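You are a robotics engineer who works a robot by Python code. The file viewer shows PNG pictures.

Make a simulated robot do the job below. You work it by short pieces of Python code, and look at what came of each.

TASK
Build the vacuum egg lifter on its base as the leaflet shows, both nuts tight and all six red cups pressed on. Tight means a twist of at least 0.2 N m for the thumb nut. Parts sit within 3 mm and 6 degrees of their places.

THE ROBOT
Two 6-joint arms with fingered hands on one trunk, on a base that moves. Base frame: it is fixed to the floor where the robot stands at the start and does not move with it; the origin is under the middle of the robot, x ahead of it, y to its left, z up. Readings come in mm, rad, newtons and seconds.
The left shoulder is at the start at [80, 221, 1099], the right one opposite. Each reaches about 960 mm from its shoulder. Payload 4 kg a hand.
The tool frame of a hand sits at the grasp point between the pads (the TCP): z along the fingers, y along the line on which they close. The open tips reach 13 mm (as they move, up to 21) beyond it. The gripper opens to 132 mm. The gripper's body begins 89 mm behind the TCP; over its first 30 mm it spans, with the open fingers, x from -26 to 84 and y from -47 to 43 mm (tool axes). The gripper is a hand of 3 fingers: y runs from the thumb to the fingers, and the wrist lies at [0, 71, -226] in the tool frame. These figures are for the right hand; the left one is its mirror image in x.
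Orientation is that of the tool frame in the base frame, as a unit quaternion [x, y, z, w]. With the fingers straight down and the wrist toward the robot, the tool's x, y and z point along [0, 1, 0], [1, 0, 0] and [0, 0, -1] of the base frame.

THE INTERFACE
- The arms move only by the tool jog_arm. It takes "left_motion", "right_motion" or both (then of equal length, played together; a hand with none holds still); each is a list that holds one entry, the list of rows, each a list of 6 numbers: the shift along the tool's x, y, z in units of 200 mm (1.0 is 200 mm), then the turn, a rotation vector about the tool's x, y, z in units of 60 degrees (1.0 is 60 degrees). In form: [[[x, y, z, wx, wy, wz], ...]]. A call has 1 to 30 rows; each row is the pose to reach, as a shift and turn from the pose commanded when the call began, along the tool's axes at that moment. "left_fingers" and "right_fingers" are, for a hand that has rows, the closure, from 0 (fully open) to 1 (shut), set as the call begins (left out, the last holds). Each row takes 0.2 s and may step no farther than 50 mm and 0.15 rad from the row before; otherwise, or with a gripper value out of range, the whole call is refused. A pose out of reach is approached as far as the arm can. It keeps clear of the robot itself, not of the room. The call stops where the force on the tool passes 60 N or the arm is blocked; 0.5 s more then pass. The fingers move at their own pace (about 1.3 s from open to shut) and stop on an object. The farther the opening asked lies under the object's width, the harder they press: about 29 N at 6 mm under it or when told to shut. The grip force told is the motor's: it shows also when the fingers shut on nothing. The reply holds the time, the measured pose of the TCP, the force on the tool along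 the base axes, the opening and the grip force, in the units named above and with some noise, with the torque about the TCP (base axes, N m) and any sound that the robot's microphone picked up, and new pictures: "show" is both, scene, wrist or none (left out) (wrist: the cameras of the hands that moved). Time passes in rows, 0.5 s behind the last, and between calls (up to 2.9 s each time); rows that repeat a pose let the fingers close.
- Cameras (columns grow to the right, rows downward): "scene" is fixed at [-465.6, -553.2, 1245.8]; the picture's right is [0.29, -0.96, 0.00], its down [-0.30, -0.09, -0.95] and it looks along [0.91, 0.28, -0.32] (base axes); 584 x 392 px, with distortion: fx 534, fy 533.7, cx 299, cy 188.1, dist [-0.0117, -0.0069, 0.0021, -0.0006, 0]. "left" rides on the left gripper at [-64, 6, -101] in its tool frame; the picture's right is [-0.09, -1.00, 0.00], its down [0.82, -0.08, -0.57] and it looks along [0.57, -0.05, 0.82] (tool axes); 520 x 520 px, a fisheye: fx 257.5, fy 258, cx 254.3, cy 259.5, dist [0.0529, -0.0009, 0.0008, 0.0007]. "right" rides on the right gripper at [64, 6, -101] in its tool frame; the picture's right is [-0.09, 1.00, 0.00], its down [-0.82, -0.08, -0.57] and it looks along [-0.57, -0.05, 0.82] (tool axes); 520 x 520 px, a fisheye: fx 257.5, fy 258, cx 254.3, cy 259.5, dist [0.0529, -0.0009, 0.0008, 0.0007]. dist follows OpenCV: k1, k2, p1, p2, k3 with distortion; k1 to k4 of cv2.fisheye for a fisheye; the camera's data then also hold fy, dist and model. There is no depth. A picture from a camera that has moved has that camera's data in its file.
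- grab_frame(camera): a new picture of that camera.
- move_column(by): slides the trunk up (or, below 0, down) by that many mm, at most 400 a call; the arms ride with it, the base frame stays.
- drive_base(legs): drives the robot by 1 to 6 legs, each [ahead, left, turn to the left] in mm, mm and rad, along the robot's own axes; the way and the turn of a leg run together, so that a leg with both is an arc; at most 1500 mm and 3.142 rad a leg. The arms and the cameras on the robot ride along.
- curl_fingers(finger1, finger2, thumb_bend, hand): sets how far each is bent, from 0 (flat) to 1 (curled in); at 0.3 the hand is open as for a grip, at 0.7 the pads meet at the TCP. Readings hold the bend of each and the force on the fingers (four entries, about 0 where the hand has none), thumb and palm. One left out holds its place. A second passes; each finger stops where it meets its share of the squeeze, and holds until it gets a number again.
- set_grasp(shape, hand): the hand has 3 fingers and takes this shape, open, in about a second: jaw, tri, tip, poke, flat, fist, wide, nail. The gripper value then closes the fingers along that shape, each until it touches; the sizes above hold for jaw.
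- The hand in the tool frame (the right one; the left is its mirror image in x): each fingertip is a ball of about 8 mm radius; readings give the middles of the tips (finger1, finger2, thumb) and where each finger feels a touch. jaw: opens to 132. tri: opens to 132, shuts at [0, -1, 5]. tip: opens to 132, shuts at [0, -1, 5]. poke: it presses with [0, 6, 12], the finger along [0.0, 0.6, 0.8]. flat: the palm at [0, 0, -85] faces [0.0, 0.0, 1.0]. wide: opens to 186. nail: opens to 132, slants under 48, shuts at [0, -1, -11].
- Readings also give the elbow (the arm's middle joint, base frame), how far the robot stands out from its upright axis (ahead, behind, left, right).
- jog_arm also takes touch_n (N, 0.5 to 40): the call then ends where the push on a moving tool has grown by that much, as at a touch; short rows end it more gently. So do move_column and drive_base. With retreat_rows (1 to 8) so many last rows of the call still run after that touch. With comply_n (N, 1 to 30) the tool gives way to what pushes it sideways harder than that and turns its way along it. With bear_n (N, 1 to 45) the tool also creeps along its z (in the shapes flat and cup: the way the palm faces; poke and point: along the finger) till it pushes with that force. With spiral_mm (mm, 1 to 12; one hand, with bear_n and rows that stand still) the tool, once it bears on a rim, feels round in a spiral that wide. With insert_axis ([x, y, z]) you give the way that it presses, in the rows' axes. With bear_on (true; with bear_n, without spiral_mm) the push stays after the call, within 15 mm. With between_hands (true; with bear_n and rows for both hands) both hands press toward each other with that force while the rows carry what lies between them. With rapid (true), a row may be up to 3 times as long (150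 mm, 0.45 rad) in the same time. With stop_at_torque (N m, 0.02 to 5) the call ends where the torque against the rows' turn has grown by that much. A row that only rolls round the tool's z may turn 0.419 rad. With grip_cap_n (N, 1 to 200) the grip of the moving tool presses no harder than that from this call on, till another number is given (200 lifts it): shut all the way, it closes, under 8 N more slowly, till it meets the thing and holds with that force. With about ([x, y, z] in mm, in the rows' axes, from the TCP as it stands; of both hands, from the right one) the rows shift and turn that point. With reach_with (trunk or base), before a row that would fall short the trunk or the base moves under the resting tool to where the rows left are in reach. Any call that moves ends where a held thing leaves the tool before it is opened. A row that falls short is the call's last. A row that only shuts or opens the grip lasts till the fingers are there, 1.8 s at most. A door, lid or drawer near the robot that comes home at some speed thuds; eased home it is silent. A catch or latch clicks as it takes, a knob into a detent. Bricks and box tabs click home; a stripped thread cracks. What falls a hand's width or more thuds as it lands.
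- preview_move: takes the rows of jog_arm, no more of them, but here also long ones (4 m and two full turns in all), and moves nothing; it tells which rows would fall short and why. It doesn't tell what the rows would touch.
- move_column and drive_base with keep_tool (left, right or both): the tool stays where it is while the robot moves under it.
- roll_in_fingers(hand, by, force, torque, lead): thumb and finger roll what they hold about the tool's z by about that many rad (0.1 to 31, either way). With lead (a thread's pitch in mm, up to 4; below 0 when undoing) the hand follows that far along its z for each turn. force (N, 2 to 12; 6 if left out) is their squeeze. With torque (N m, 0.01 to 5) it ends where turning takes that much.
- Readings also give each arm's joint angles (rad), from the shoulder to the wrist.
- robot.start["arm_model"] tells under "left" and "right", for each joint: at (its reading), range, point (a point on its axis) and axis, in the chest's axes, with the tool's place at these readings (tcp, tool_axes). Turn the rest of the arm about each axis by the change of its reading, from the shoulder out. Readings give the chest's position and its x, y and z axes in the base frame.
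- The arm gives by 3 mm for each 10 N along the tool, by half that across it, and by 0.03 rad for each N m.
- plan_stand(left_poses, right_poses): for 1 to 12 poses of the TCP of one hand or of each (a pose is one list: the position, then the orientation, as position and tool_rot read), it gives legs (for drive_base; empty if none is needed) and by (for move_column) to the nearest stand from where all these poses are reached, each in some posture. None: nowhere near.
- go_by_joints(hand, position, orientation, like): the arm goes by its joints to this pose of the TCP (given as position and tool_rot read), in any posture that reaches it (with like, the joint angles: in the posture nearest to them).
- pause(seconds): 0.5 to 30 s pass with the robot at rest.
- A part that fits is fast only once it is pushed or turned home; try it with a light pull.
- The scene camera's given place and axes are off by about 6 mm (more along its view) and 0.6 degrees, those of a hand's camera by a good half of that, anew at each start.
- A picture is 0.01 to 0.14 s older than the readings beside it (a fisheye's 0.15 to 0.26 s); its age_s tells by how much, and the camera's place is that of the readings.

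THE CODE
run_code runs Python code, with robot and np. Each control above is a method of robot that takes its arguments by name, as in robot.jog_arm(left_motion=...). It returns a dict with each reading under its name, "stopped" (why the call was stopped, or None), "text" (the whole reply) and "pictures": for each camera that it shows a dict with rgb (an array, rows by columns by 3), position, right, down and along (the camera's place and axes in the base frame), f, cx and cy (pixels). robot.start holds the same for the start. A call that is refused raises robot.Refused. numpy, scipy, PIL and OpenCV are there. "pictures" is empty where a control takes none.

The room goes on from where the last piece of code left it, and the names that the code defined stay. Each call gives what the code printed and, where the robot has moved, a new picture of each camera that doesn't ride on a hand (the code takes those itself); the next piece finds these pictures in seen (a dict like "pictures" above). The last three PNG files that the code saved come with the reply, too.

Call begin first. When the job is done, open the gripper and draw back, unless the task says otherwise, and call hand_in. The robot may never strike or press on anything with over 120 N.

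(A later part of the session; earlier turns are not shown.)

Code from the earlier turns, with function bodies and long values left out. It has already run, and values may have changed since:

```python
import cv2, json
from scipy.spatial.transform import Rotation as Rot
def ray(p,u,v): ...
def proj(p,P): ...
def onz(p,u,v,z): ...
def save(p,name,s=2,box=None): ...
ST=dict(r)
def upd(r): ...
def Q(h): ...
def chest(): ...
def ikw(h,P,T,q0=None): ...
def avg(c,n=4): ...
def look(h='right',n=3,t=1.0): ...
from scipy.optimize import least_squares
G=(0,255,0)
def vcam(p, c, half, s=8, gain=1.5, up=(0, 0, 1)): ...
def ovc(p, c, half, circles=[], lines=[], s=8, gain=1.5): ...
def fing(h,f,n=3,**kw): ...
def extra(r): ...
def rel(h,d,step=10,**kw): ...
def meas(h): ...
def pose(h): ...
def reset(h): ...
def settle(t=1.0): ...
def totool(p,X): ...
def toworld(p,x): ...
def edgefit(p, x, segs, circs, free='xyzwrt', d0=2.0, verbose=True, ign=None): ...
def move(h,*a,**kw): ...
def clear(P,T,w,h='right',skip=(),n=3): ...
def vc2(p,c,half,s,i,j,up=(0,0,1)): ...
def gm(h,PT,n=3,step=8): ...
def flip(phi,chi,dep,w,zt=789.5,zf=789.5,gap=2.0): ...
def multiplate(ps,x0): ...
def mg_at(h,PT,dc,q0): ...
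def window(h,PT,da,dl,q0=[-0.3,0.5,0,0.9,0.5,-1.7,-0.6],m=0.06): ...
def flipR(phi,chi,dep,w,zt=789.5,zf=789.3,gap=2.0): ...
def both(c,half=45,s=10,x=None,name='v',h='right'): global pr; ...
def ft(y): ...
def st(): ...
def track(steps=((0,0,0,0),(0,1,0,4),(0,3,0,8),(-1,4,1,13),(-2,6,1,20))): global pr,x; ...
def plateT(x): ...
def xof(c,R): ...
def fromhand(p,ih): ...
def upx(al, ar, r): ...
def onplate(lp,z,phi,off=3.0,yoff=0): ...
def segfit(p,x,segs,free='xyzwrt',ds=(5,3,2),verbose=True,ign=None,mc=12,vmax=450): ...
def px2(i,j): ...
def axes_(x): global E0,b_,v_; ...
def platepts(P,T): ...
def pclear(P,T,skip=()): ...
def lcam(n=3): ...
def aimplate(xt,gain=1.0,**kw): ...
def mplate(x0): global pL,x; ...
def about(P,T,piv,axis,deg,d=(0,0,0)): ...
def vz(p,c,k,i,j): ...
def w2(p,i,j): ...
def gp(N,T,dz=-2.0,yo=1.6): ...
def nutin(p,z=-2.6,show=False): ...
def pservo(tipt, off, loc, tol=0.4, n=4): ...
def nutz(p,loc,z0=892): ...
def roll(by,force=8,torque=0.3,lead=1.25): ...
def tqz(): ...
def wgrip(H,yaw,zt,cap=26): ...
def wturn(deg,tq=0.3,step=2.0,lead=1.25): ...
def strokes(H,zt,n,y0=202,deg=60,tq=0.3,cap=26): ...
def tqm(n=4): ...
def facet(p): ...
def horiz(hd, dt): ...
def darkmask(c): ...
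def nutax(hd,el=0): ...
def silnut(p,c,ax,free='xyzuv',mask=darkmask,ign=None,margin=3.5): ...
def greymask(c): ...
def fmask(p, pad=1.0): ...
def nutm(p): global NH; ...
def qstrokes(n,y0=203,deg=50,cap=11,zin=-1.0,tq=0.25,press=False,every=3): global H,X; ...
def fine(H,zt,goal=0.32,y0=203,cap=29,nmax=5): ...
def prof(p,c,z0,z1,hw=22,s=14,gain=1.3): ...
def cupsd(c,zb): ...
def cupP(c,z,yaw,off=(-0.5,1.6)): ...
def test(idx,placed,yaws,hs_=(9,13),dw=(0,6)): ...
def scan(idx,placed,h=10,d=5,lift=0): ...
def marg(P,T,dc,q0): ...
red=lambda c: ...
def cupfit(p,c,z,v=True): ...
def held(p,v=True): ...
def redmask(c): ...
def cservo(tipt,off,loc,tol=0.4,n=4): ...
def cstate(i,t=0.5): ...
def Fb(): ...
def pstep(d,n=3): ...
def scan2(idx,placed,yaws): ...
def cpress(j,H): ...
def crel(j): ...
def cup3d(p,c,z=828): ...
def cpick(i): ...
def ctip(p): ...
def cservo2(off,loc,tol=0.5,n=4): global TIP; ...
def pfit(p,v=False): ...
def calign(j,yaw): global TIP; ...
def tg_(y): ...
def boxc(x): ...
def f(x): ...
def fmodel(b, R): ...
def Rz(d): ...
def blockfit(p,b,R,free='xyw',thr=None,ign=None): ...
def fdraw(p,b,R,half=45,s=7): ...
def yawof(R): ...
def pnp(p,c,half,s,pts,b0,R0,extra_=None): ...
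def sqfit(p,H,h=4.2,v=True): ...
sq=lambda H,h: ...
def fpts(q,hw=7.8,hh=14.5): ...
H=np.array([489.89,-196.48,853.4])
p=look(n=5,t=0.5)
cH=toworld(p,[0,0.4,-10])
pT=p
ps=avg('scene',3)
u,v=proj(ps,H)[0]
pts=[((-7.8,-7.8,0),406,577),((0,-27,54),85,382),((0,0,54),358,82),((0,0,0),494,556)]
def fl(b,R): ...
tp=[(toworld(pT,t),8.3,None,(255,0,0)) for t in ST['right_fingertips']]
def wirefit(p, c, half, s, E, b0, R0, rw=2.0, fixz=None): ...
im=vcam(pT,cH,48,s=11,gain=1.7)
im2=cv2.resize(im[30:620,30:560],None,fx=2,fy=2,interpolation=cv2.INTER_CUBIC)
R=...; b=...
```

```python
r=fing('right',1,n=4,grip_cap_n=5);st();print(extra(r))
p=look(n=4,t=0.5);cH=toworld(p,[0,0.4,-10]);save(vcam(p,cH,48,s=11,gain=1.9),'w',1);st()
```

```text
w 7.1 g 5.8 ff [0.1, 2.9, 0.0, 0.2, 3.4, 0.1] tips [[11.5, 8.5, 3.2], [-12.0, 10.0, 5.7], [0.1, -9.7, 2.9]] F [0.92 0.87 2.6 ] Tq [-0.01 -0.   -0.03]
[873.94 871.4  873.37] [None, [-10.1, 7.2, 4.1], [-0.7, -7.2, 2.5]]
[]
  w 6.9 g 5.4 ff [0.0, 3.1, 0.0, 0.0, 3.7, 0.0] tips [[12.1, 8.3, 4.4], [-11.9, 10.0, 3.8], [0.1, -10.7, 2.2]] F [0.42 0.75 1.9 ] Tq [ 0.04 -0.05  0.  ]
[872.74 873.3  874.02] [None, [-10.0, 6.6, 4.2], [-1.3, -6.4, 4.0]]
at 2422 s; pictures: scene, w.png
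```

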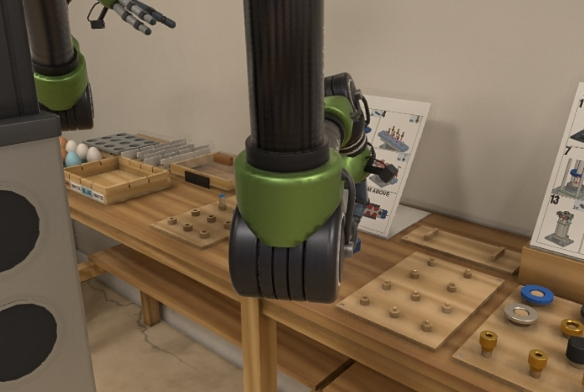

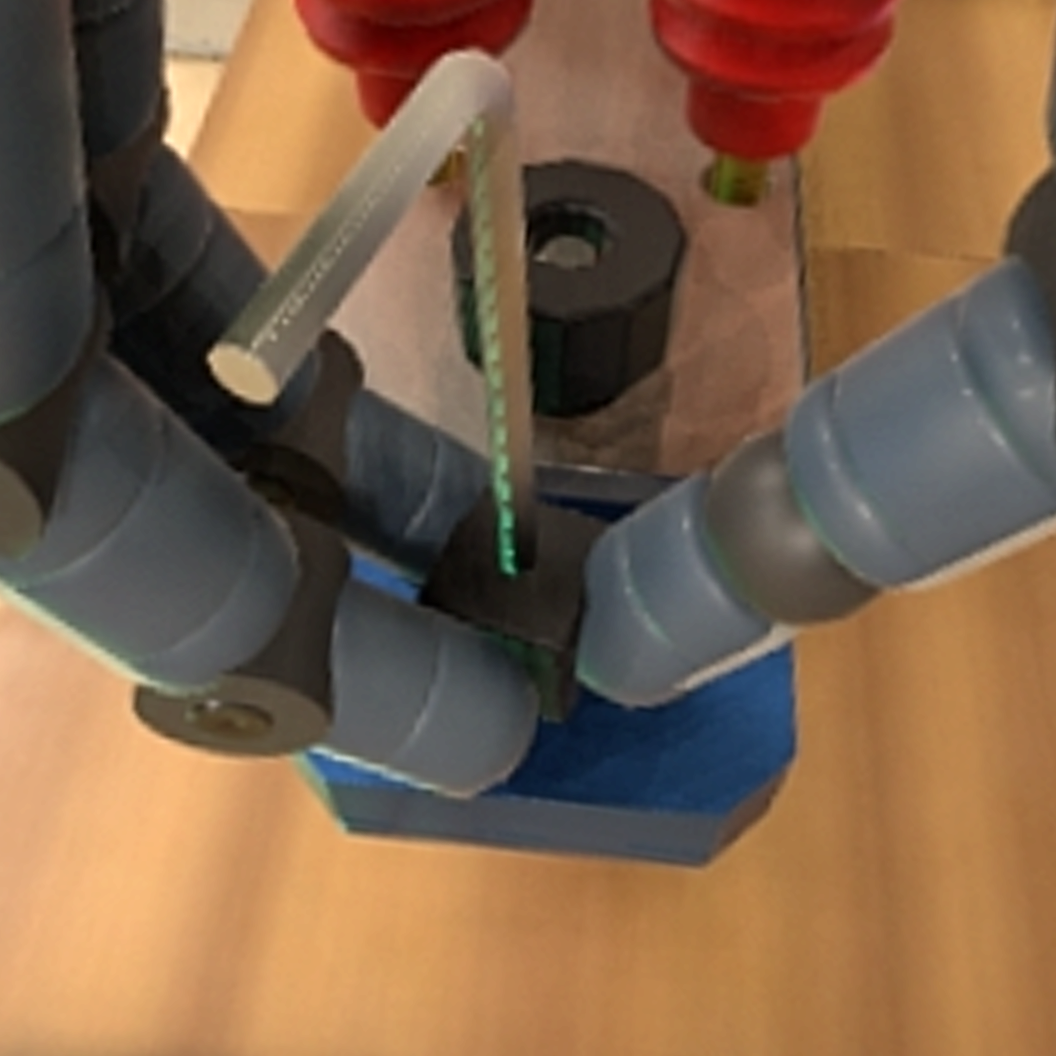

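```python
def ffit(p,q):
    cH=toworld(p,[0,0.4,-10]);hw=7.8
    M={'fl':(-hw,hw,0),'fr':(hw,hw,0),'nl':(-hw,-hw,0),'nr':(hw,-hw,0),'bnr':(hw,-hw,-14.5),'bnl':(-hw,-hw,-14.5),'tip':(0,-27,54),'bend':(0,0,54),'base':(0,0,0)}
    b,R=pnp(p,cH,48,11,[(M[k],*v) for k,v in q.items()],toworld(p,[-3,1,2]),Rz(-10))
    print('tool',totool(p,b),'zyx',Rot.from_matrix(R).as_euler('zyx',degrees=True),'top-H',b-H,'peg-H',b+R@[0,0,-27]-H);return b,R
b,R=ffit(p,dict(nl=(418,598),nr=(563,650),bnr=(560,722),fr=(612,522),tip=(243,372),bend=(476,85),base=(519,560)))
BSEG=[(-19,-15.2,19,-15.2),(30.1,-5,30.1,10)]
x=edgefit(p,np.r_[H,1.2,0,0],BSEG,[],free='xy',d0=2.0,ign=fmask(p,2));print(x[:3]-H)
save(ovc(p,b+[0,0,12],42,[],fl(b,R)+sq(H,4.15),s=12,gain=1.9),'w',1)
```

```text
res [ 0.6  0.1  1.   0.  -0.3  1.1 -1.5 -1.1 -0.5 -0.1  0.6  0.4  0.1 -0.4]
tool [-4.14  0.96  2.08] zyx [-17.22  -2.77  -1.16] top-H [-1.91  1.74 21.39] peg-H [-0.61  1.19 -5.57]
edge [ 489.78 -196.05  853.4     1.2     0.      0.  ] 9 med 0.11
[-0.11  0.43  0.  ]
at 2422 s; pictures: w.png
```

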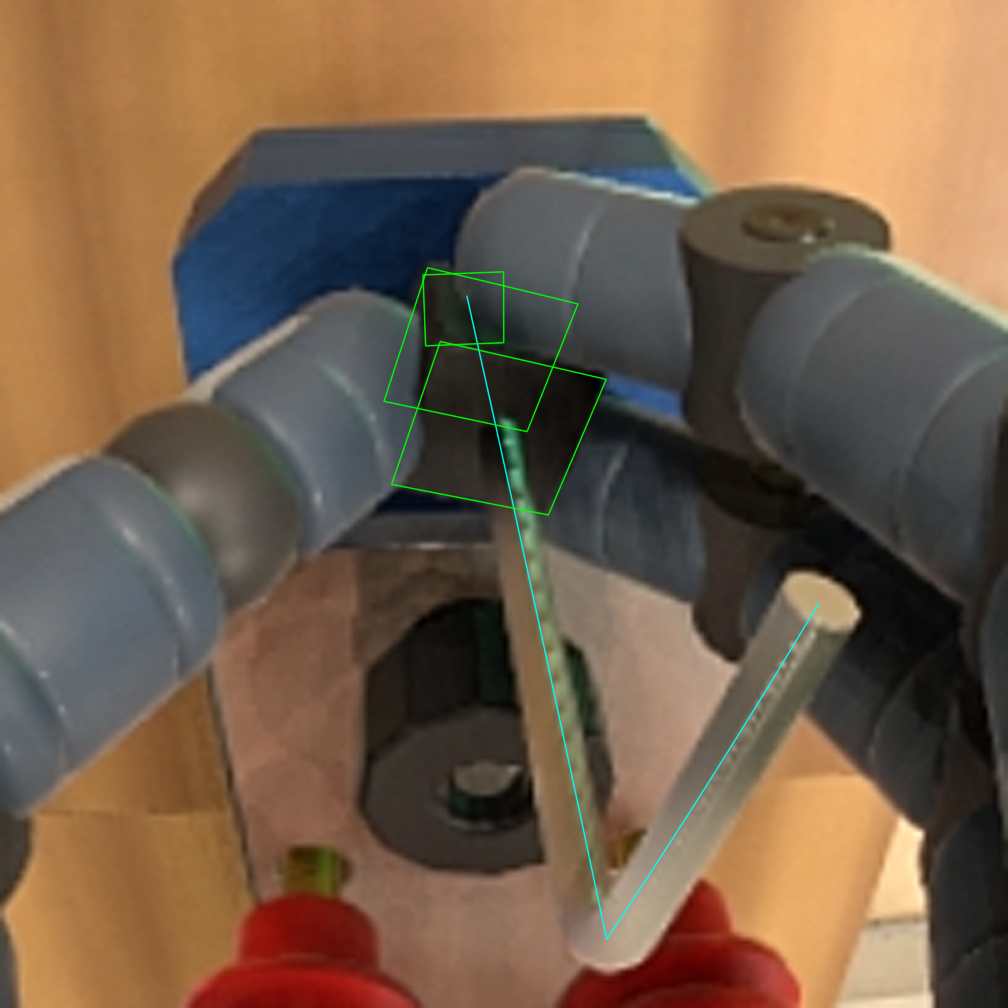

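```python
print(Q('right'))
P,T=pose('right');B0=b.copy()
for d in (6,12,15,18):
    Rr=Rz(d);Pn=B0+Rr@(P-B0)+[1.0,-0.6,0];q,e=ikw('right',Pn,Rr@T,Q('right'));print(d,q,round(e,4),clear(Pn,Rr@T,7,n=2))
r=move('right',B0+Rz(7)@(P-B0)+[0.8,-0.5,0],Rz(7)@T,astep=0.03,quiet=True);st()
p=look(n=3,t=0.5);cH=toworld(p,[0,0.4,-10]);save(vcam(p,cH,48,s=11,gain=1.9),'w',1);st();print(Q('right'))
```

```text
[-0.58 -0.04  0.    1.95 -0.3  -1.33 -2.68]
6 [-0.56 -0.03  0.    1.95 -0.23 -1.3  -2.79] 0.0 [(4.8, 'f2', 'plate'), (6.6, 't', 'bar')]
12 [-0.54 -0.04  0.    1.95 -0.15 -1.28 -2.91] 0.0 [(5.9, 'f2', 'plate'), (6.6, 't', 'bar')]
15 [-0.53 -0.04  0.    1.95 -0.11 -1.27 -2.97] 0.0 [(6.5, 'f2', 'plate'), (6.6, 't', 'bar')]
18 [-0.52 -0.04  0.    1.95 -0.08 -1.26 -3.  ] 0.0283 [(6.6, 't', 'bar'), (7.2, 'f2', 'plate')]
  w 6.5 g 5.0 ff [0.2, 3.3, 0.1, 0.0, 2.8, 0.0] tips [[12.1, 8.3, 4.4], [-12.1, 9.2, 4.9], [0.0, -10.9, 3.0]] F [-1.38  0.35  1.6 ] Tq [ 0.03  0.03 -0.03]
[872.74 872.16 873.21] [None, [-9.7, 6.9, 4.1], [-1.2, -6.3, 2.7]]
  w 6.5 g 5.2 ff [0.2, 3.3, 0.0, 0.0, 2.8, 0.0] tips [[12.1, 8.3, 4.4], [-12.1, 9.2, 4.9], [0.0, -10.9, 3.0]] F [-0.88  0.69  0.6 ] Tq [-0.01  0.   -0.01]
[872.98 872.36 873.38] [None, [-10.2, 6.8, 5.4], [-2.2, -5.6, 3.7]]
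[-0.56 -0.04  0.    1.96 -0.22 -1.3  -2.81]
at 2424 s; pictures: scene, w.png
```

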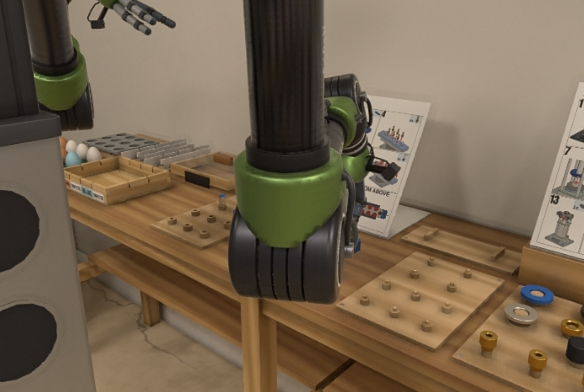

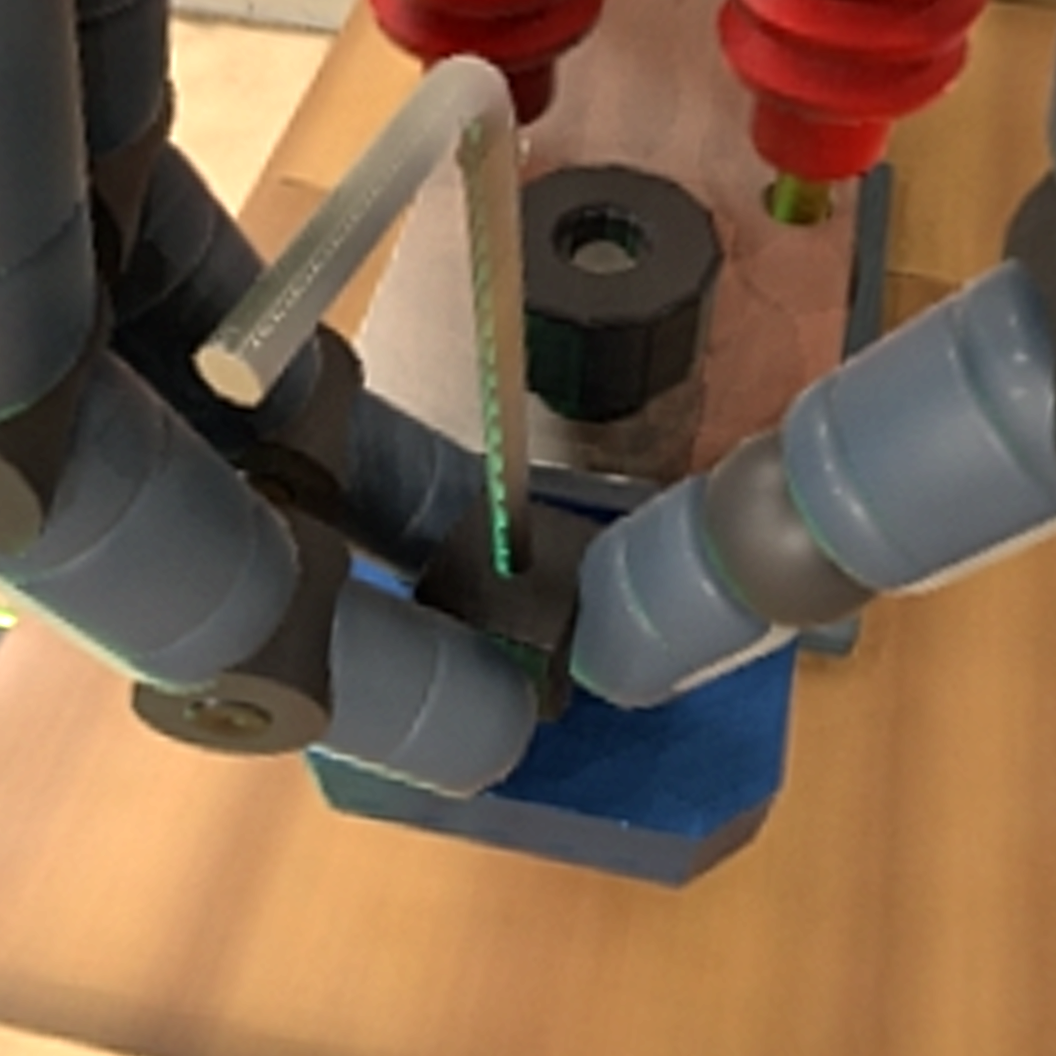

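```python
b,R=ffit(p,dict(nl=(411,595),nr=(556,650),bnr=(556,722),fr=(607,524),tip=(230,376),bend=(474,88),base=(514,560)))
P,T=pose('right')
r=move('right',b+Rz(8)@(P-b)+[0,0,0],Rz(8)@T,astep=0.03,quiet=True);st()
p=look(n=3,t=0.5);cH=toworld(p,[0,0.4,-10]);save(vcam(p,cH,48,s=11,gain=1.9),'w',1);st();print(Q('right'))
```

```text
res [ 0.3 -0.   0.9 -0.2  0.4  1.  -1.8 -0.9 -0.6 -0.1  0.8  0.4  0.  -0.3]
tool [-4.11  1.41  2.02] zyx [-10.91  -2.49  -0.53] top-H [-1.79  2.2  22.03] peg-H [-0.62  1.95 -4.95]
  w 6.4 g 5.2 ff [0.1, 2.5, 0.0, 0.1, 2.6, 0.0] tips [[12.1, 8.3, 4.4], [-12.1, 9.2, 4.9], [0.0, -10.9, 3.0]] F [0.54 0.03 0.1 ] Tq [ 0.02  0.03 -0.01]
[872.98 872.36 873.38] [None, [-9.8, 7.2, 5.2], [-1.8, -6.7, 4.0]]
  w 6.4 g 4.8 ff [0.0, 2.7, 0.0, 0.1, 2.6, 0.0] tips [[12.1, 8.3, 4.4], [-12.1, 9.2, 4.9], [0.0, -10.9, 3.0]] F [-0.51 -0.57  0.2 ] Tq [ 0.02 -0.02 -0.02]
[873.26 872.61 873.66] [None, [-9.7, 6.4, 5.4], [-0.9, -7.0, 4.0]]
[-0.54 -0.04  0.    1.96 -0.12 -1.28 -2.97]
at 2426 s; pictures: scene, w.png
```

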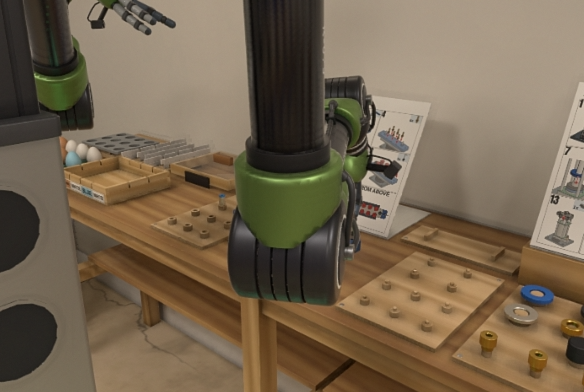

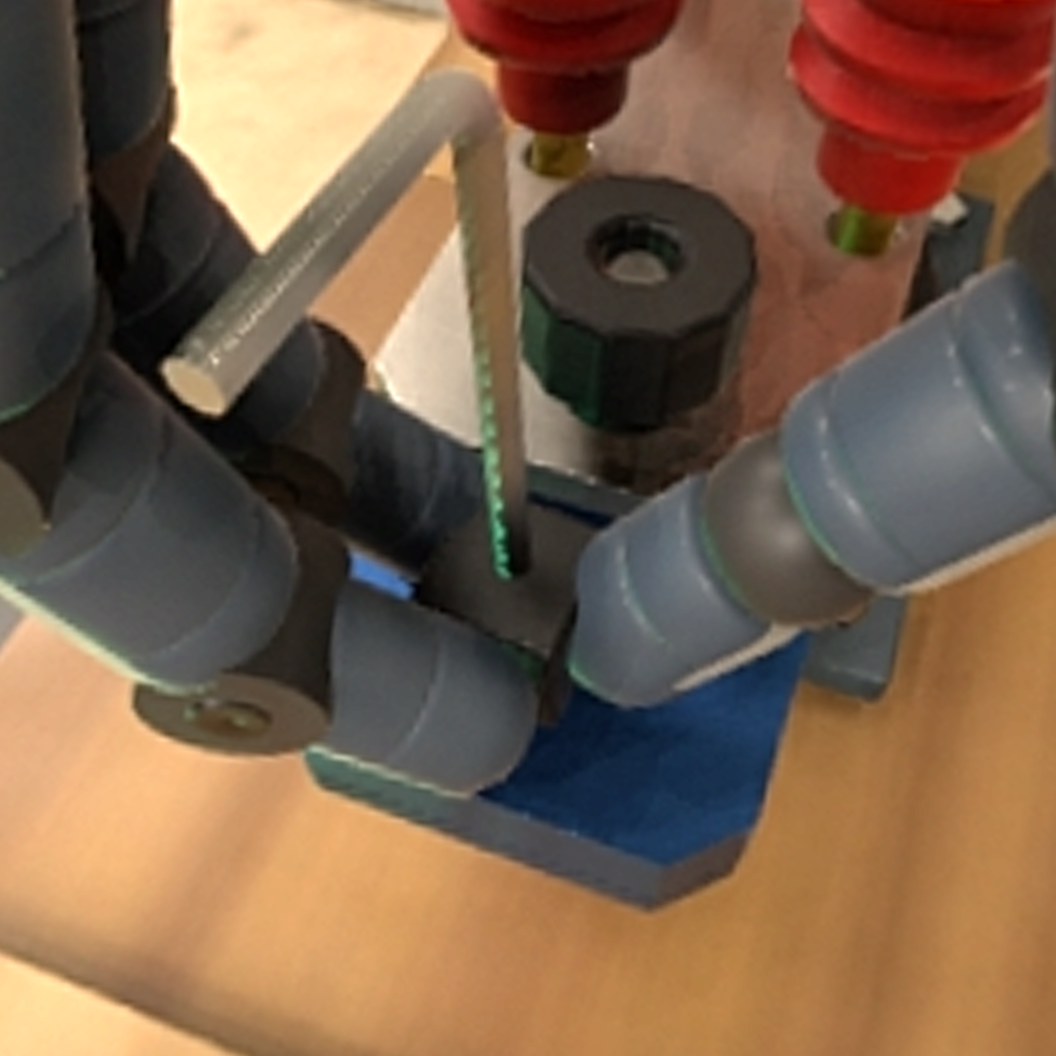

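```python
b,R=ffit(p,dict(nl=(410,592),nr=(548,655),bnr=(552,725),tip=(194,386),bend=(464,103),base=(513,562)))
rel('right',[1.0,-0.6,0],quiet=True)
for k in range(4):
    r=rel('right',[0,0,-1.0],quiet=True);r=settle(0.5);print(k,meas('right')[0],Fb(),ST['right_finger forces'],extra(r))
    if Fb()[2]>2: break
p=look(n=3,t=0.5);cH=toworld(p,[0,0.4,-10]);save(vcam(p,cH,48,s=11,gain=1.9),'w',1);st();print(Q('right'))
```

```text
res [-0.2 -0.1  0.5 -0.4  0.3  0.8 -0.1 -0.   0.2  0.3 -0.7 -0.6]
tool [-4.21  1.17  2.84] zyx [-7.43 -3.06  0.53] top-H [-1.83  1.65 20.68] peg-H [-0.39  1.9  -6.28]
0 [ 493.07 -199.18  876.1 ] [-0.65  0.69  1.8 ] [0.0, 3.4, 0.1, 0.1, 2.4, 0.0] []
1 [ 493.21 -199.23  876.  ] [-1.46  0.53  2.8 ] [0.0, 4.2, 0.0, 0.0, 2.7, 0.0] []
  w 6.2 g 4.8 ff [0.0, 4.0, 0.0, 0.0, 2.6, 0.0] tips [[12.1, 8.3, 4.4], [-12.1, 9.2, 4.9], [0.0, -10.9, 3.0]] F [-1.69  0.54  2.8 ] Tq [0.03 0.   0.02]
[871.46 870.81 871.85] [None, [-9.6, 6.8, 4.6], [-1.3, -6.2, 2.8]]
[-0.53 -0.04  0.    1.96 -0.12 -1.27 -2.97]
at 2429 s; pictures: scene, w.png
```

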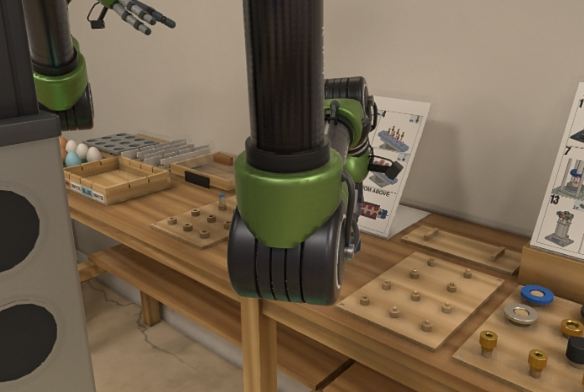

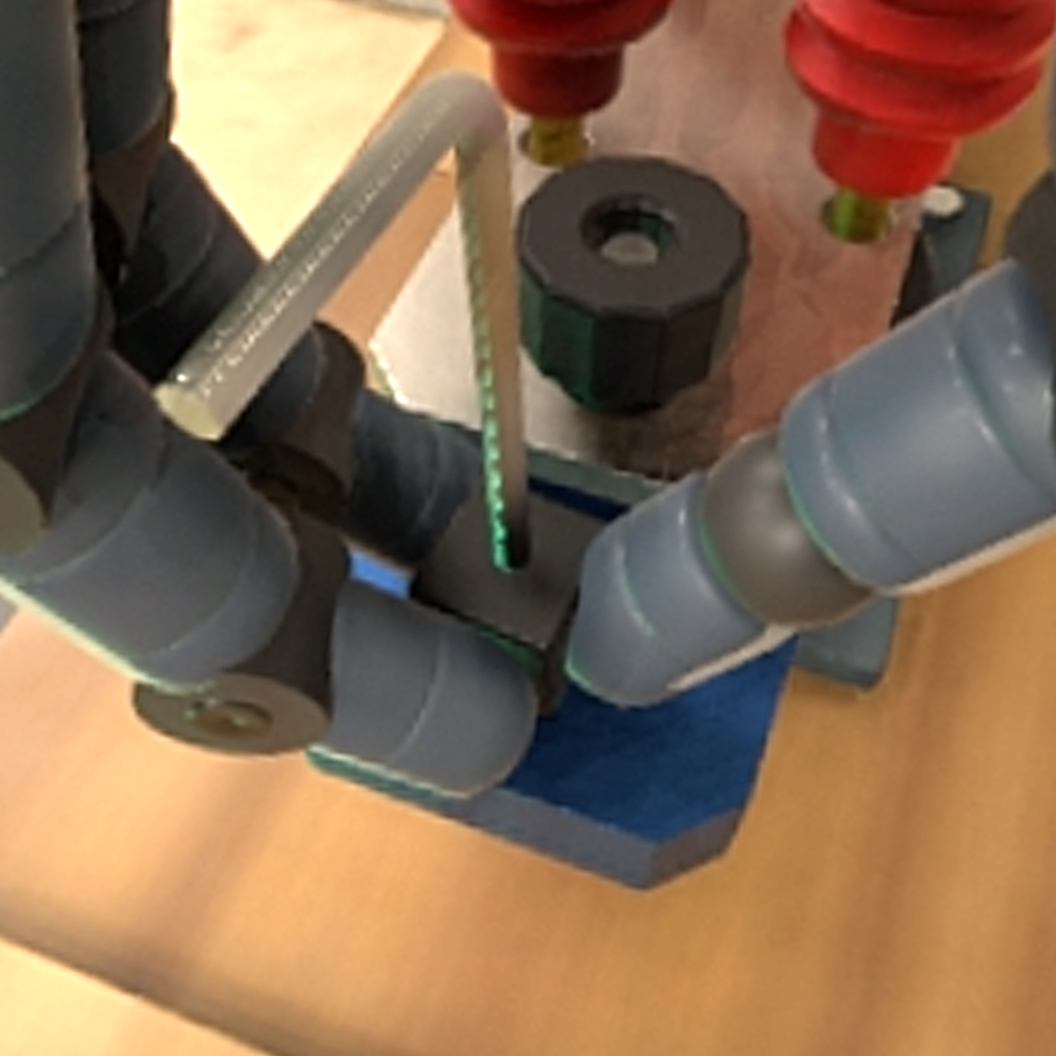

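```python
rel('right',[-0.8,0.4,2.0],quiet=True);settle(0.5);print(meas('right')[0],Fb())
Pk,Tk=pose('right')
for k in range(2):
    r=upd(robot.move_column(by=30,keep_tool='right'));reset('left');reset('right');settle(0.5)
    print(meas('right')[0]-Pk,Fb(),Q('right')[6],extra(r),r['stopped'])
    if np.linalg.norm(Fb())>3: break
p=look(n=3,t=0.5);cH=toworld(p,[0,0.4,-10]);save(vcam(p,cH,48,s=11,gain=1.9),'w',1);st();print(Q('right'),chest()[0])
```

```text
[ 493.78 -199.51  876.9 ] [-0.11  0.72  0.2 ]
[ 0.8  -0.52 -0.65] [ 0.53 -0.19  0.4 ] -2.96 [] None
[ 0.41 -0.15 -1.05] [-0.83  0.83  1.5 ] -2.948 [] None
  w 6.2 g 5.1 ff [0.1, 3.2, 0.0, 0.1, 2.7, 0.0] tips [[12.1, 8.3, 4.4], [-12.1, 9.2, 4.9], [0.0, -10.9, 3.0]] F [-0.71  0.11  1.6 ] Tq [ 0.01  0.02 -0.01]
[872.3  871.62 872.7 ] [None, [-10.3, 6.2, 4.9], [-2.4, -6.1, 2.8]]
[-0.53 -0.07  0.    1.81 -0.13 -1.1  -2.95] [  49.49 -176.64 1461.1 ]
at 2434 s; pictures: scene, w.png
```

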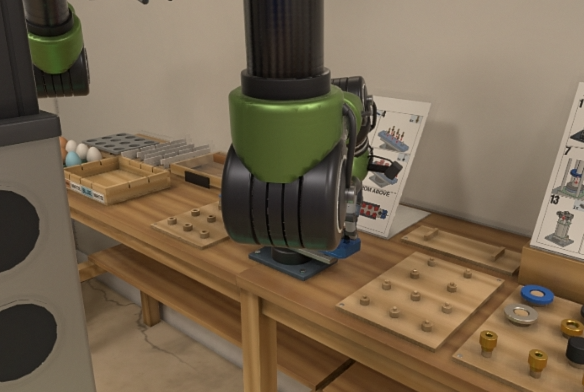

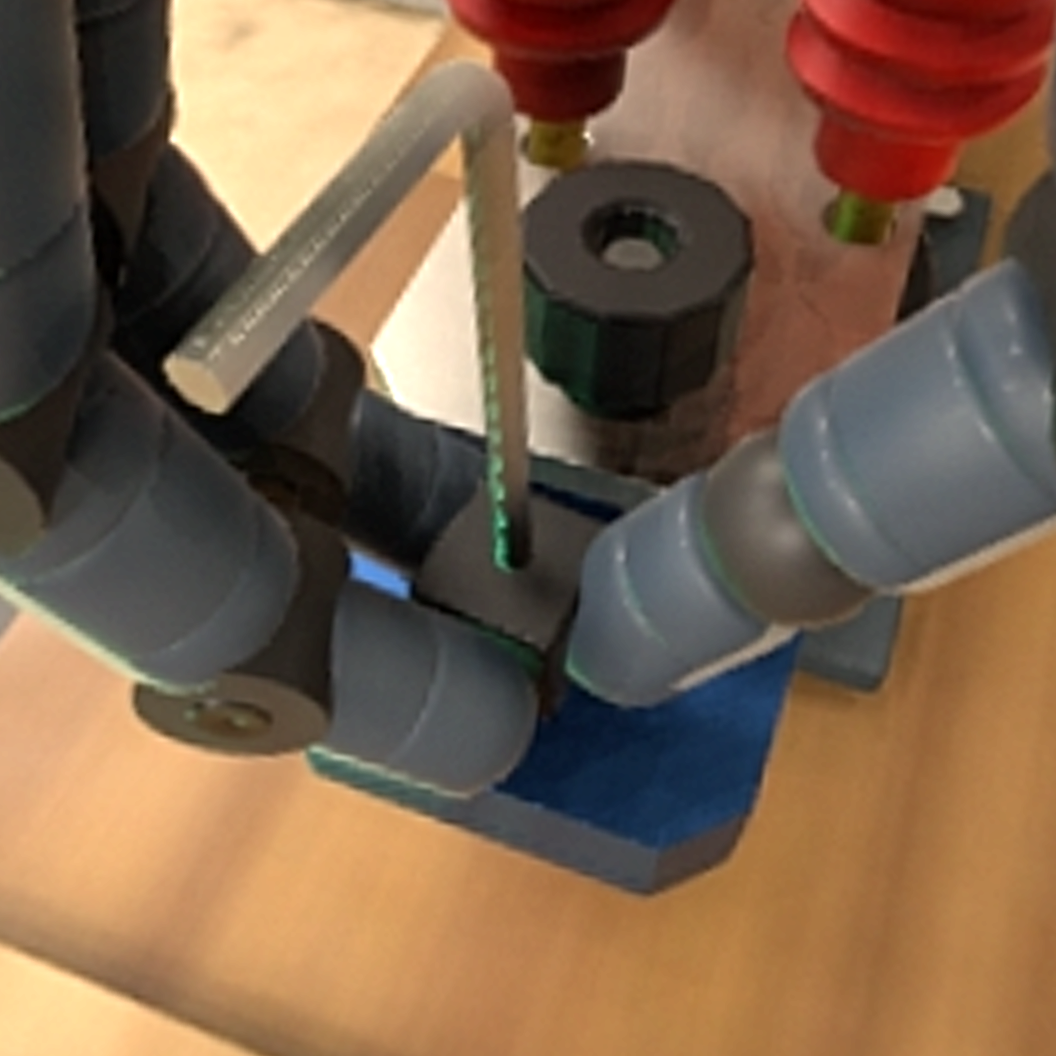

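```python
P,T=pose('right');q0=Q('right')
for da in (0,30):
  for dl in (0,-30,-60,-90,-120):
    print(da,dl,[ (d,marg(P,Rz(d)@T,np.array([da,dl,0]),q0)[0]) for d in (0,10,14)])
r=settle(0.5);print([l for l in r['text'].split('\n') if 'stands out' in l])
```

```text
0 0 [(0, 0.05), (10, -1), (14, -1)]
0 -30 [(0, 0.13), (10, -1), (14, -1)]
0 -60 [(0, 0.2), (10, -1), (14, -1)]
0 -90 [(0, 0.26), (10, 0.04), (14, -1)]
0 -120 [(0, 0.32), (10, 0.11), (14, 0.02)]
30 0 [(0, 0.1), (10, -1), (14, -1)]
30 -30 [(0, 0.18), (10, -1), (14, -1)]
30 -60 [(0, 0.25), (10, 0.03), (14, -1)]
30 -90 [(0, 0.31), (10, 0.1), (14, 0.01)]
30 -120 [(0, 0.37), (10, 0.16), (14, 0.07)]
['stands out: [533.0, 290.0, 681.0, 317.0]']
at 2435 s; pictures: scene
```

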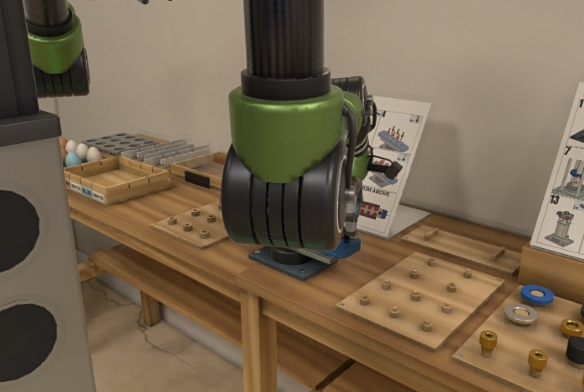

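```python
rel('right',[0,0,0.8],quiet=True);settle(0.5)
Pk,Tk=pose('right')
for k in range(4):
    r=upd(robot.drive_base(legs=[[0,-30,0]],keep_tool='right',touch_n=4));reset('left');reset('right');settle(0.6)
    print(pose('right')[0]-Pk,Fb(),Q('right')[6],extra(r),r['stopped'],chest()[0],ST['right_finger forces'])
    if np.linalg.norm(Fb())>3 or r['stopped'] or np.linalg.norm(pose('right')[0]-Pk)>2.2: break
p=look(n=3,t=0.5);cH=toworld(p,[0,0.4,-10]);save(vcam(p,cH,48,s=11,gain=1.9),'w',1);st();print(Q('right'),chest()[0])
```

```text
[-0.69 -0.54  0.1 ] [-0.62  0.15 -0.1 ] -2.875 [] None [  49.81 -207.38 1461.2 ] [0.2, 3.1, 0.0, 0.1, 2.9, 0.0]
[ 0.29 -0.97 -0.9 ] [0.1  0.27 0.  ] -2.805 [] None [  49.79 -237.62 1461.4 ] [0.2, 2.8, 0.0, 0.0, 3.1, 0.0]
[-1.07 -1.6   0.  ] [ 0.91  0.42 -0.4 ] -2.74 [] None [  49.44 -266.92 1460.8 ] [0.0, 1.7, 0.1, 0.1, 1.6, 0.1]
[-0.78 -0.81 -0.4 ] [-0.42 -0.75  0.1 ] -2.683 [] None [  49.08 -296.21 1461.7 ] [0.1, 1.7, 0.0, 0.1, 1.7, 0.2]
  w 3.5 g 2.8 ff [0.1, 1.7, 0.0, 0.1, 1.8, 0.1] tips [[11.5, 9.3, 4.8], [-12.1, 9.2, 4.9], [-0.2, -10.2, 4.0]] F [-0.06 -0.58  0.9 ] Tq [ 0.04  0.02 -0.02]
[872.34 872.02 872.13] [None, [-9.4, 8.0, 5.2], [-1.7, -6.0, 3.8]]
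[-0.78  0.13  0.    1.59 -0.28 -1.12 -2.68] [  49.38 -296.62 1462.  ]
at 2445 s; pictures: scene, w.png
```

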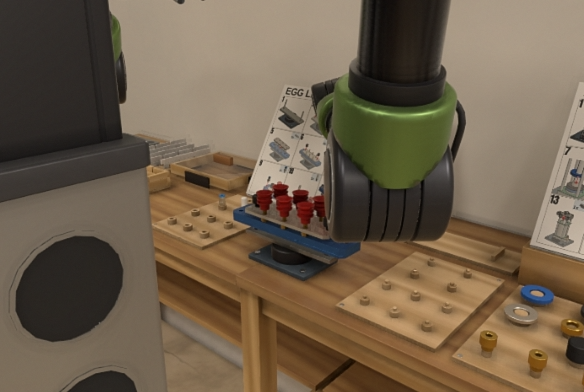

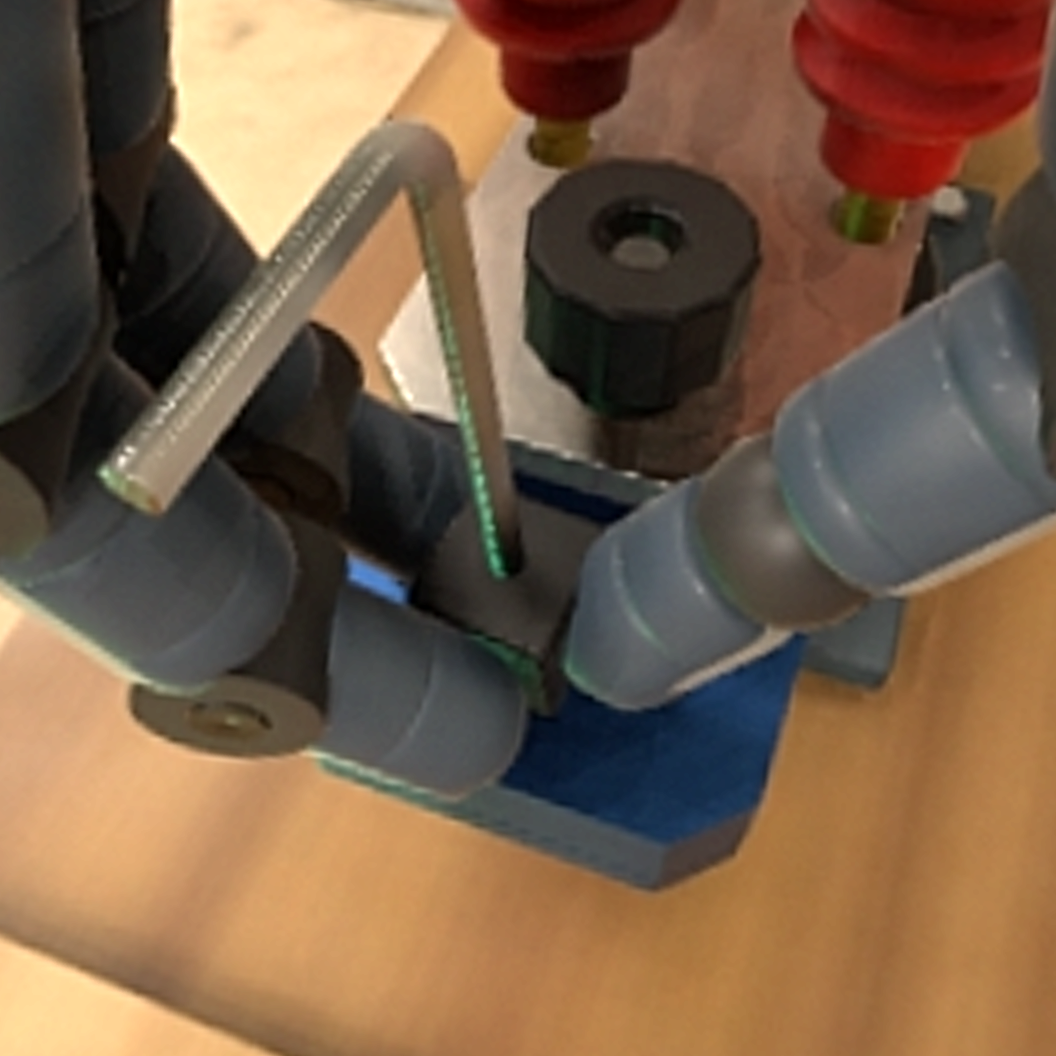

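```python
b,R=ffit(p,dict(nl=(407,598),nr=(546,662),bnr=(552,716),tip=(133,488),bend=(420,155),base=(508,562)))
x=edgefit(p,np.r_[H,1.2,0,0],BSEG,[],free='xy',d0=2.0,ign=fmask(p,2));print(x[:3]-H,R[:,2])
yw=Rot.from_matrix(R).as_euler('zyx',degrees=True)[0];dy=min(12,1.2-yw);print(dy)
P,T=pose('right');d=(x[:3]+[0,0.6,0]-b)*[1,1,0]*0.7;print(d)
r=move('right',b+Rz(dy)@(P-b)+d,Rz(dy)@T,astep=0.03,quiet=True);st()
p=look(n=3,t=0.5);cH=toworld(p,[0,0.4,-10]);save(vcam(p,cH,48,s=11,gain=1.9),'w',1);st();print(Q('right'))
```

```text
res [-0.1  0.7  1.2 -0.3  0.   0.2 -0.4 -0.2  0.5  0.5 -1.2 -0.8]
tool [-3.8   1.49  2.45] zyx [-8.4  -3.41  6.11] top-H [-0.54 -0.13 20.75] peg-H [ 1.06  2.74 -6.05]
edge [ 490.28 -195.93  853.4     1.2     0.      0.  ] 10 med 0.14
[0.39 0.55 0.  ] [-0.06 -0.11  0.99]
9.598971561228389
[ 0.66  0.9  -0.  ]
  w 3.4 g 2.7 ff [0.2, 2.1, 0.0, 0.0, 1.8, 0.1] tips [[11.5, 9.3, 4.8], [-12.1, 9.2, 4.9], [-0.2, -10.2, 4.0]] F [-0.85 -0.07 -0.7 ] Tq [-0.02  0.    0.  ]
[872.34 872.02 872.13] [None, [-10.0, 7.7, 4.3], [-2.2, -5.5, 3.8]]
  w 3.4 g 3.0 ff [0.2, 2.1, 0.1, 0.1, 1.8, 0.1] tips [[11.5, 9.3, 4.8], [-12.1, 9.2, 4.9], [-0.2, -10.2, 4.0]] F [-0.39  0.37  0.4 ] Tq [ 0.02  0.01 -0.01]
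[872.25 871.92 872.03] [None, [-10.8, 8.1, 4.5], [-2.4, -5.9, 4.1]]
[-0.75  0.12  0.    1.59 -0.17 -1.08 -2.89]
at 2447 s; pictures: scene, w.png
```

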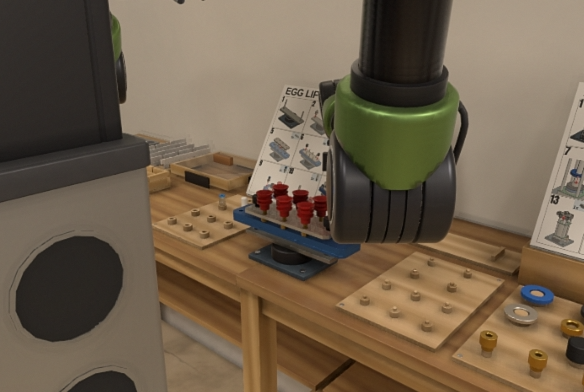

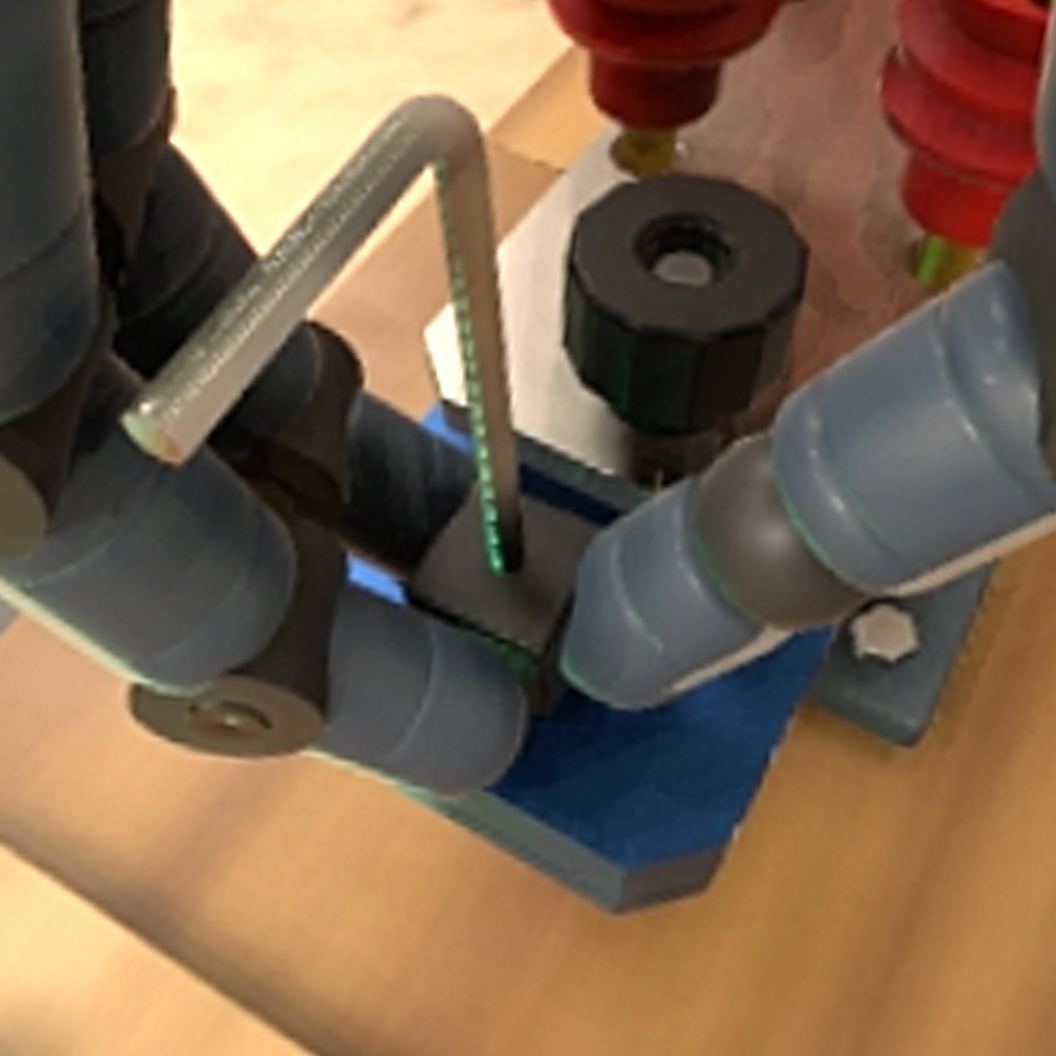

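```python
b,R=ffit(p,dict(nl=(408,590),nr=(541,656),bnr=(550,714),tip=(153,437),bend=(445,128),base=(508,560)))
x=edgefit(p,np.r_[H,1.2,0,0],BSEG,[],free='xy',d0=2.0,ign=fmask(p,2));print(x[:3]-H,R[:,2])
for k in range(5):
    r=rel('right',[0,0.15,-1.0],quiet=True);e=extra(r);r=settle(0.5);print(k,meas('right')[0],Fb(),ST['right_finger forces'],e+extra(r))
    if Fb()[2]>1.8: break
p=look(n=3,t=0.5);cH=toworld(p,[0,0.4,-10]);save(vcam(p,cH,48,s=11,gain=1.9),'w',1);st();print(Q('right'))
```

```text
res [ 0.1  0.5  0.4 -0.3  0.6 -0.2 -0.4 -0.1  0.5  0.3 -1.3 -0.3]
tool [-4.29  1.44  2.38] zyx [ 0.17 -2.07  4.26] top-H [-0.6   1.62 20.66] peg-H [ 0.38  3.62 -6.25]
edge [ 490.04 -195.23  853.4     1.2     0.      0.  ] 9 med 0.19
[0.15 1.25 0.  ] [-0.04 -0.07  1.  ]
0 [ 493.16 -197.71  875.  ] [-0.28 -0.35 -0.1 ] [0.3, 2.6, 0.1, 0.0, 2.4, 0.0] []
1 [ 493.14 -198.38  874.  ] [-0.34 -0.93  0.9 ] [0.3, 2.7, 0.0, 0.0, 2.2, 0.0] []
2 [ 494.38 -197.25  874.4 ] [-0.09 -0.04  0.2 ] [0.3, 3.1, 0.0, 0.1, 2.7, 0.0] []
3 [ 492.65 -196.62  872.8 ] [-0.56 -0.7  -0.1 ] [0.4, 3.3, 0.0, 0.0, 2.8, 0.0] []
4 [ 492.14 -197.19  871.8 ] [-0.81 -0.16  0.  ] [0.4, 3.2, 0.0, 0.0, 2.8, 0.0] []
  w 2.8 g 3.6 ff [0.4, 3.2, 0.0, 0.1, 2.7, 0.0] tips [[12.2, 7.6, 5.2], [-11.6, 10.0, 6.0], [0.7, -9.6, 3.1]] F [-0.74 -0.79  0.8 ] Tq [-0.02  0.04 -0.02]
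[866.95 866.01 868.11] [[5.0, 5.1, 5.4], [-9.7, 8.1, 4.6], [-2.6, -5.6, 4.3]]
[-0.76  0.12  0.    1.58 -0.17 -1.07 -2.88]
at 2453 s; pictures: scene, w.png
```

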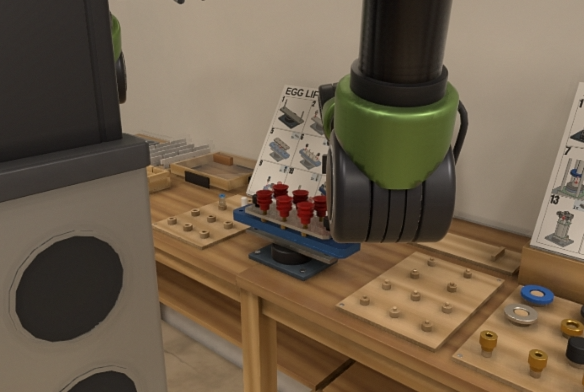

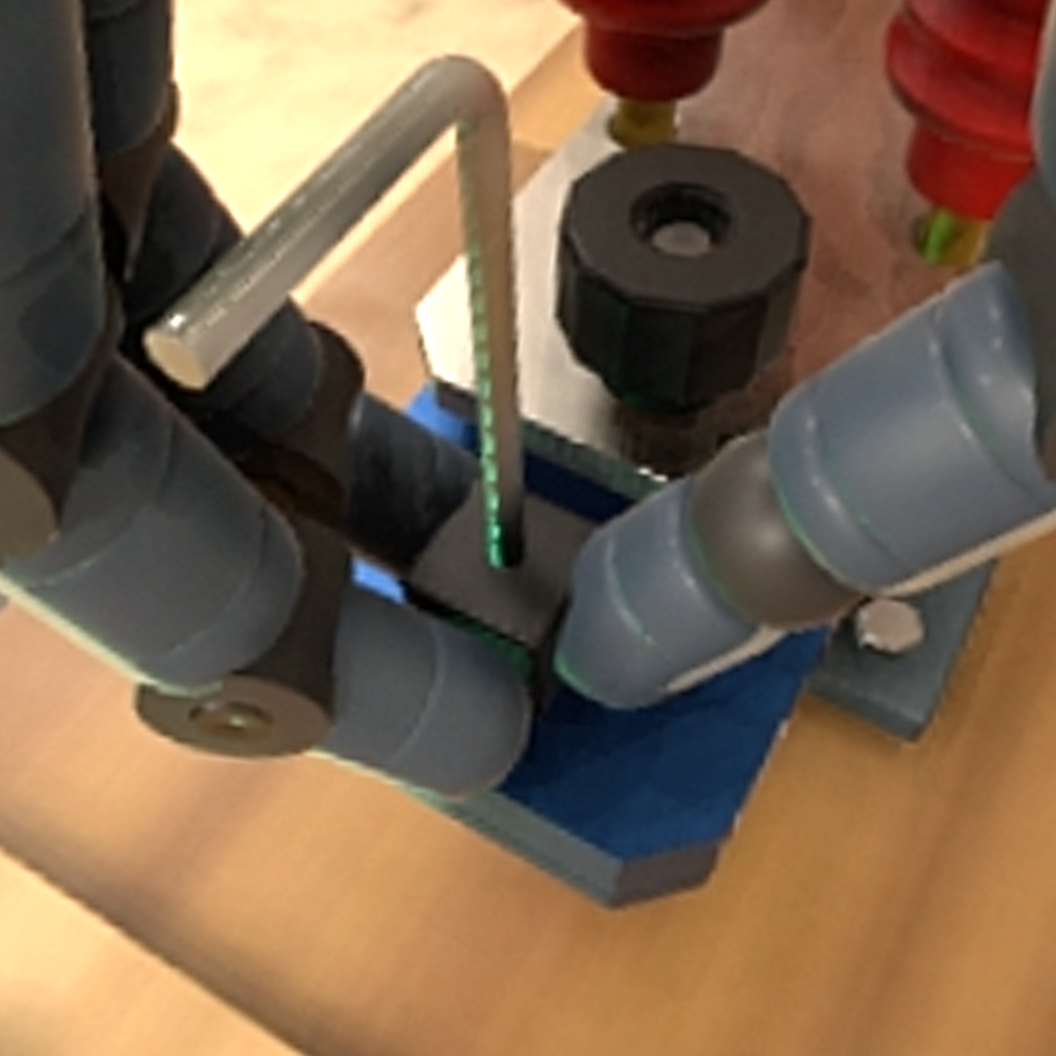

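```python
for k in range(7):
    r=pstep(1.0,3);e=extra(r);print(k,meas('right')[0],Fb(),ST['right_finger forces'],ST['right_touch'],e)
    if Fb()[2]>6: break
reset('right')
p=look(n=3,t=0.5);cH=toworld(p,[0,0.4,-10]);save(vcam(p,cH,48,s=11,gain=1.9),'w',1);st()
```

```text
0 [ 492.33 -198.76  871.  ] [-0.41 -0.3   0.4 ] [0.4, 3.1, 0.0, 0.0, 2.9, 0.0] [[5.4, 4.9, 3.6], [-10.0, 8.5, 4.7], [-1.4, -6.1, 4.0]] []
1 [ 493.67 -198.79  869.3 ] [ 1.67 -2.64  7.7 ] [0.0, 0.0, 0.0, 0.0, 0.0, 0.0] [[5.4, 4.9, 3.6], [-10.0, 8.5, 4.7], [-1.4, -6.1, 4.0]] ['heard: snap']
  w 3.3 g 2.8 ff [0.0, 2.0, 0.0, 0.0, 4.0, 0.0] tips [[11.9, 8.3, 4.0], [-11.9, 11.6, 5.7], [0.7, -9.6, 3.1]] F [ 0.88 -0.47  1.7 ] Tq [-0.01  0.04 -0.01]
[865.82 864.06 865.74] [None, [-10.9, 7.8, 8.0], [-3.6, -6.4, 6.8]]
at 2456 s; pictures: scene, w.png
```

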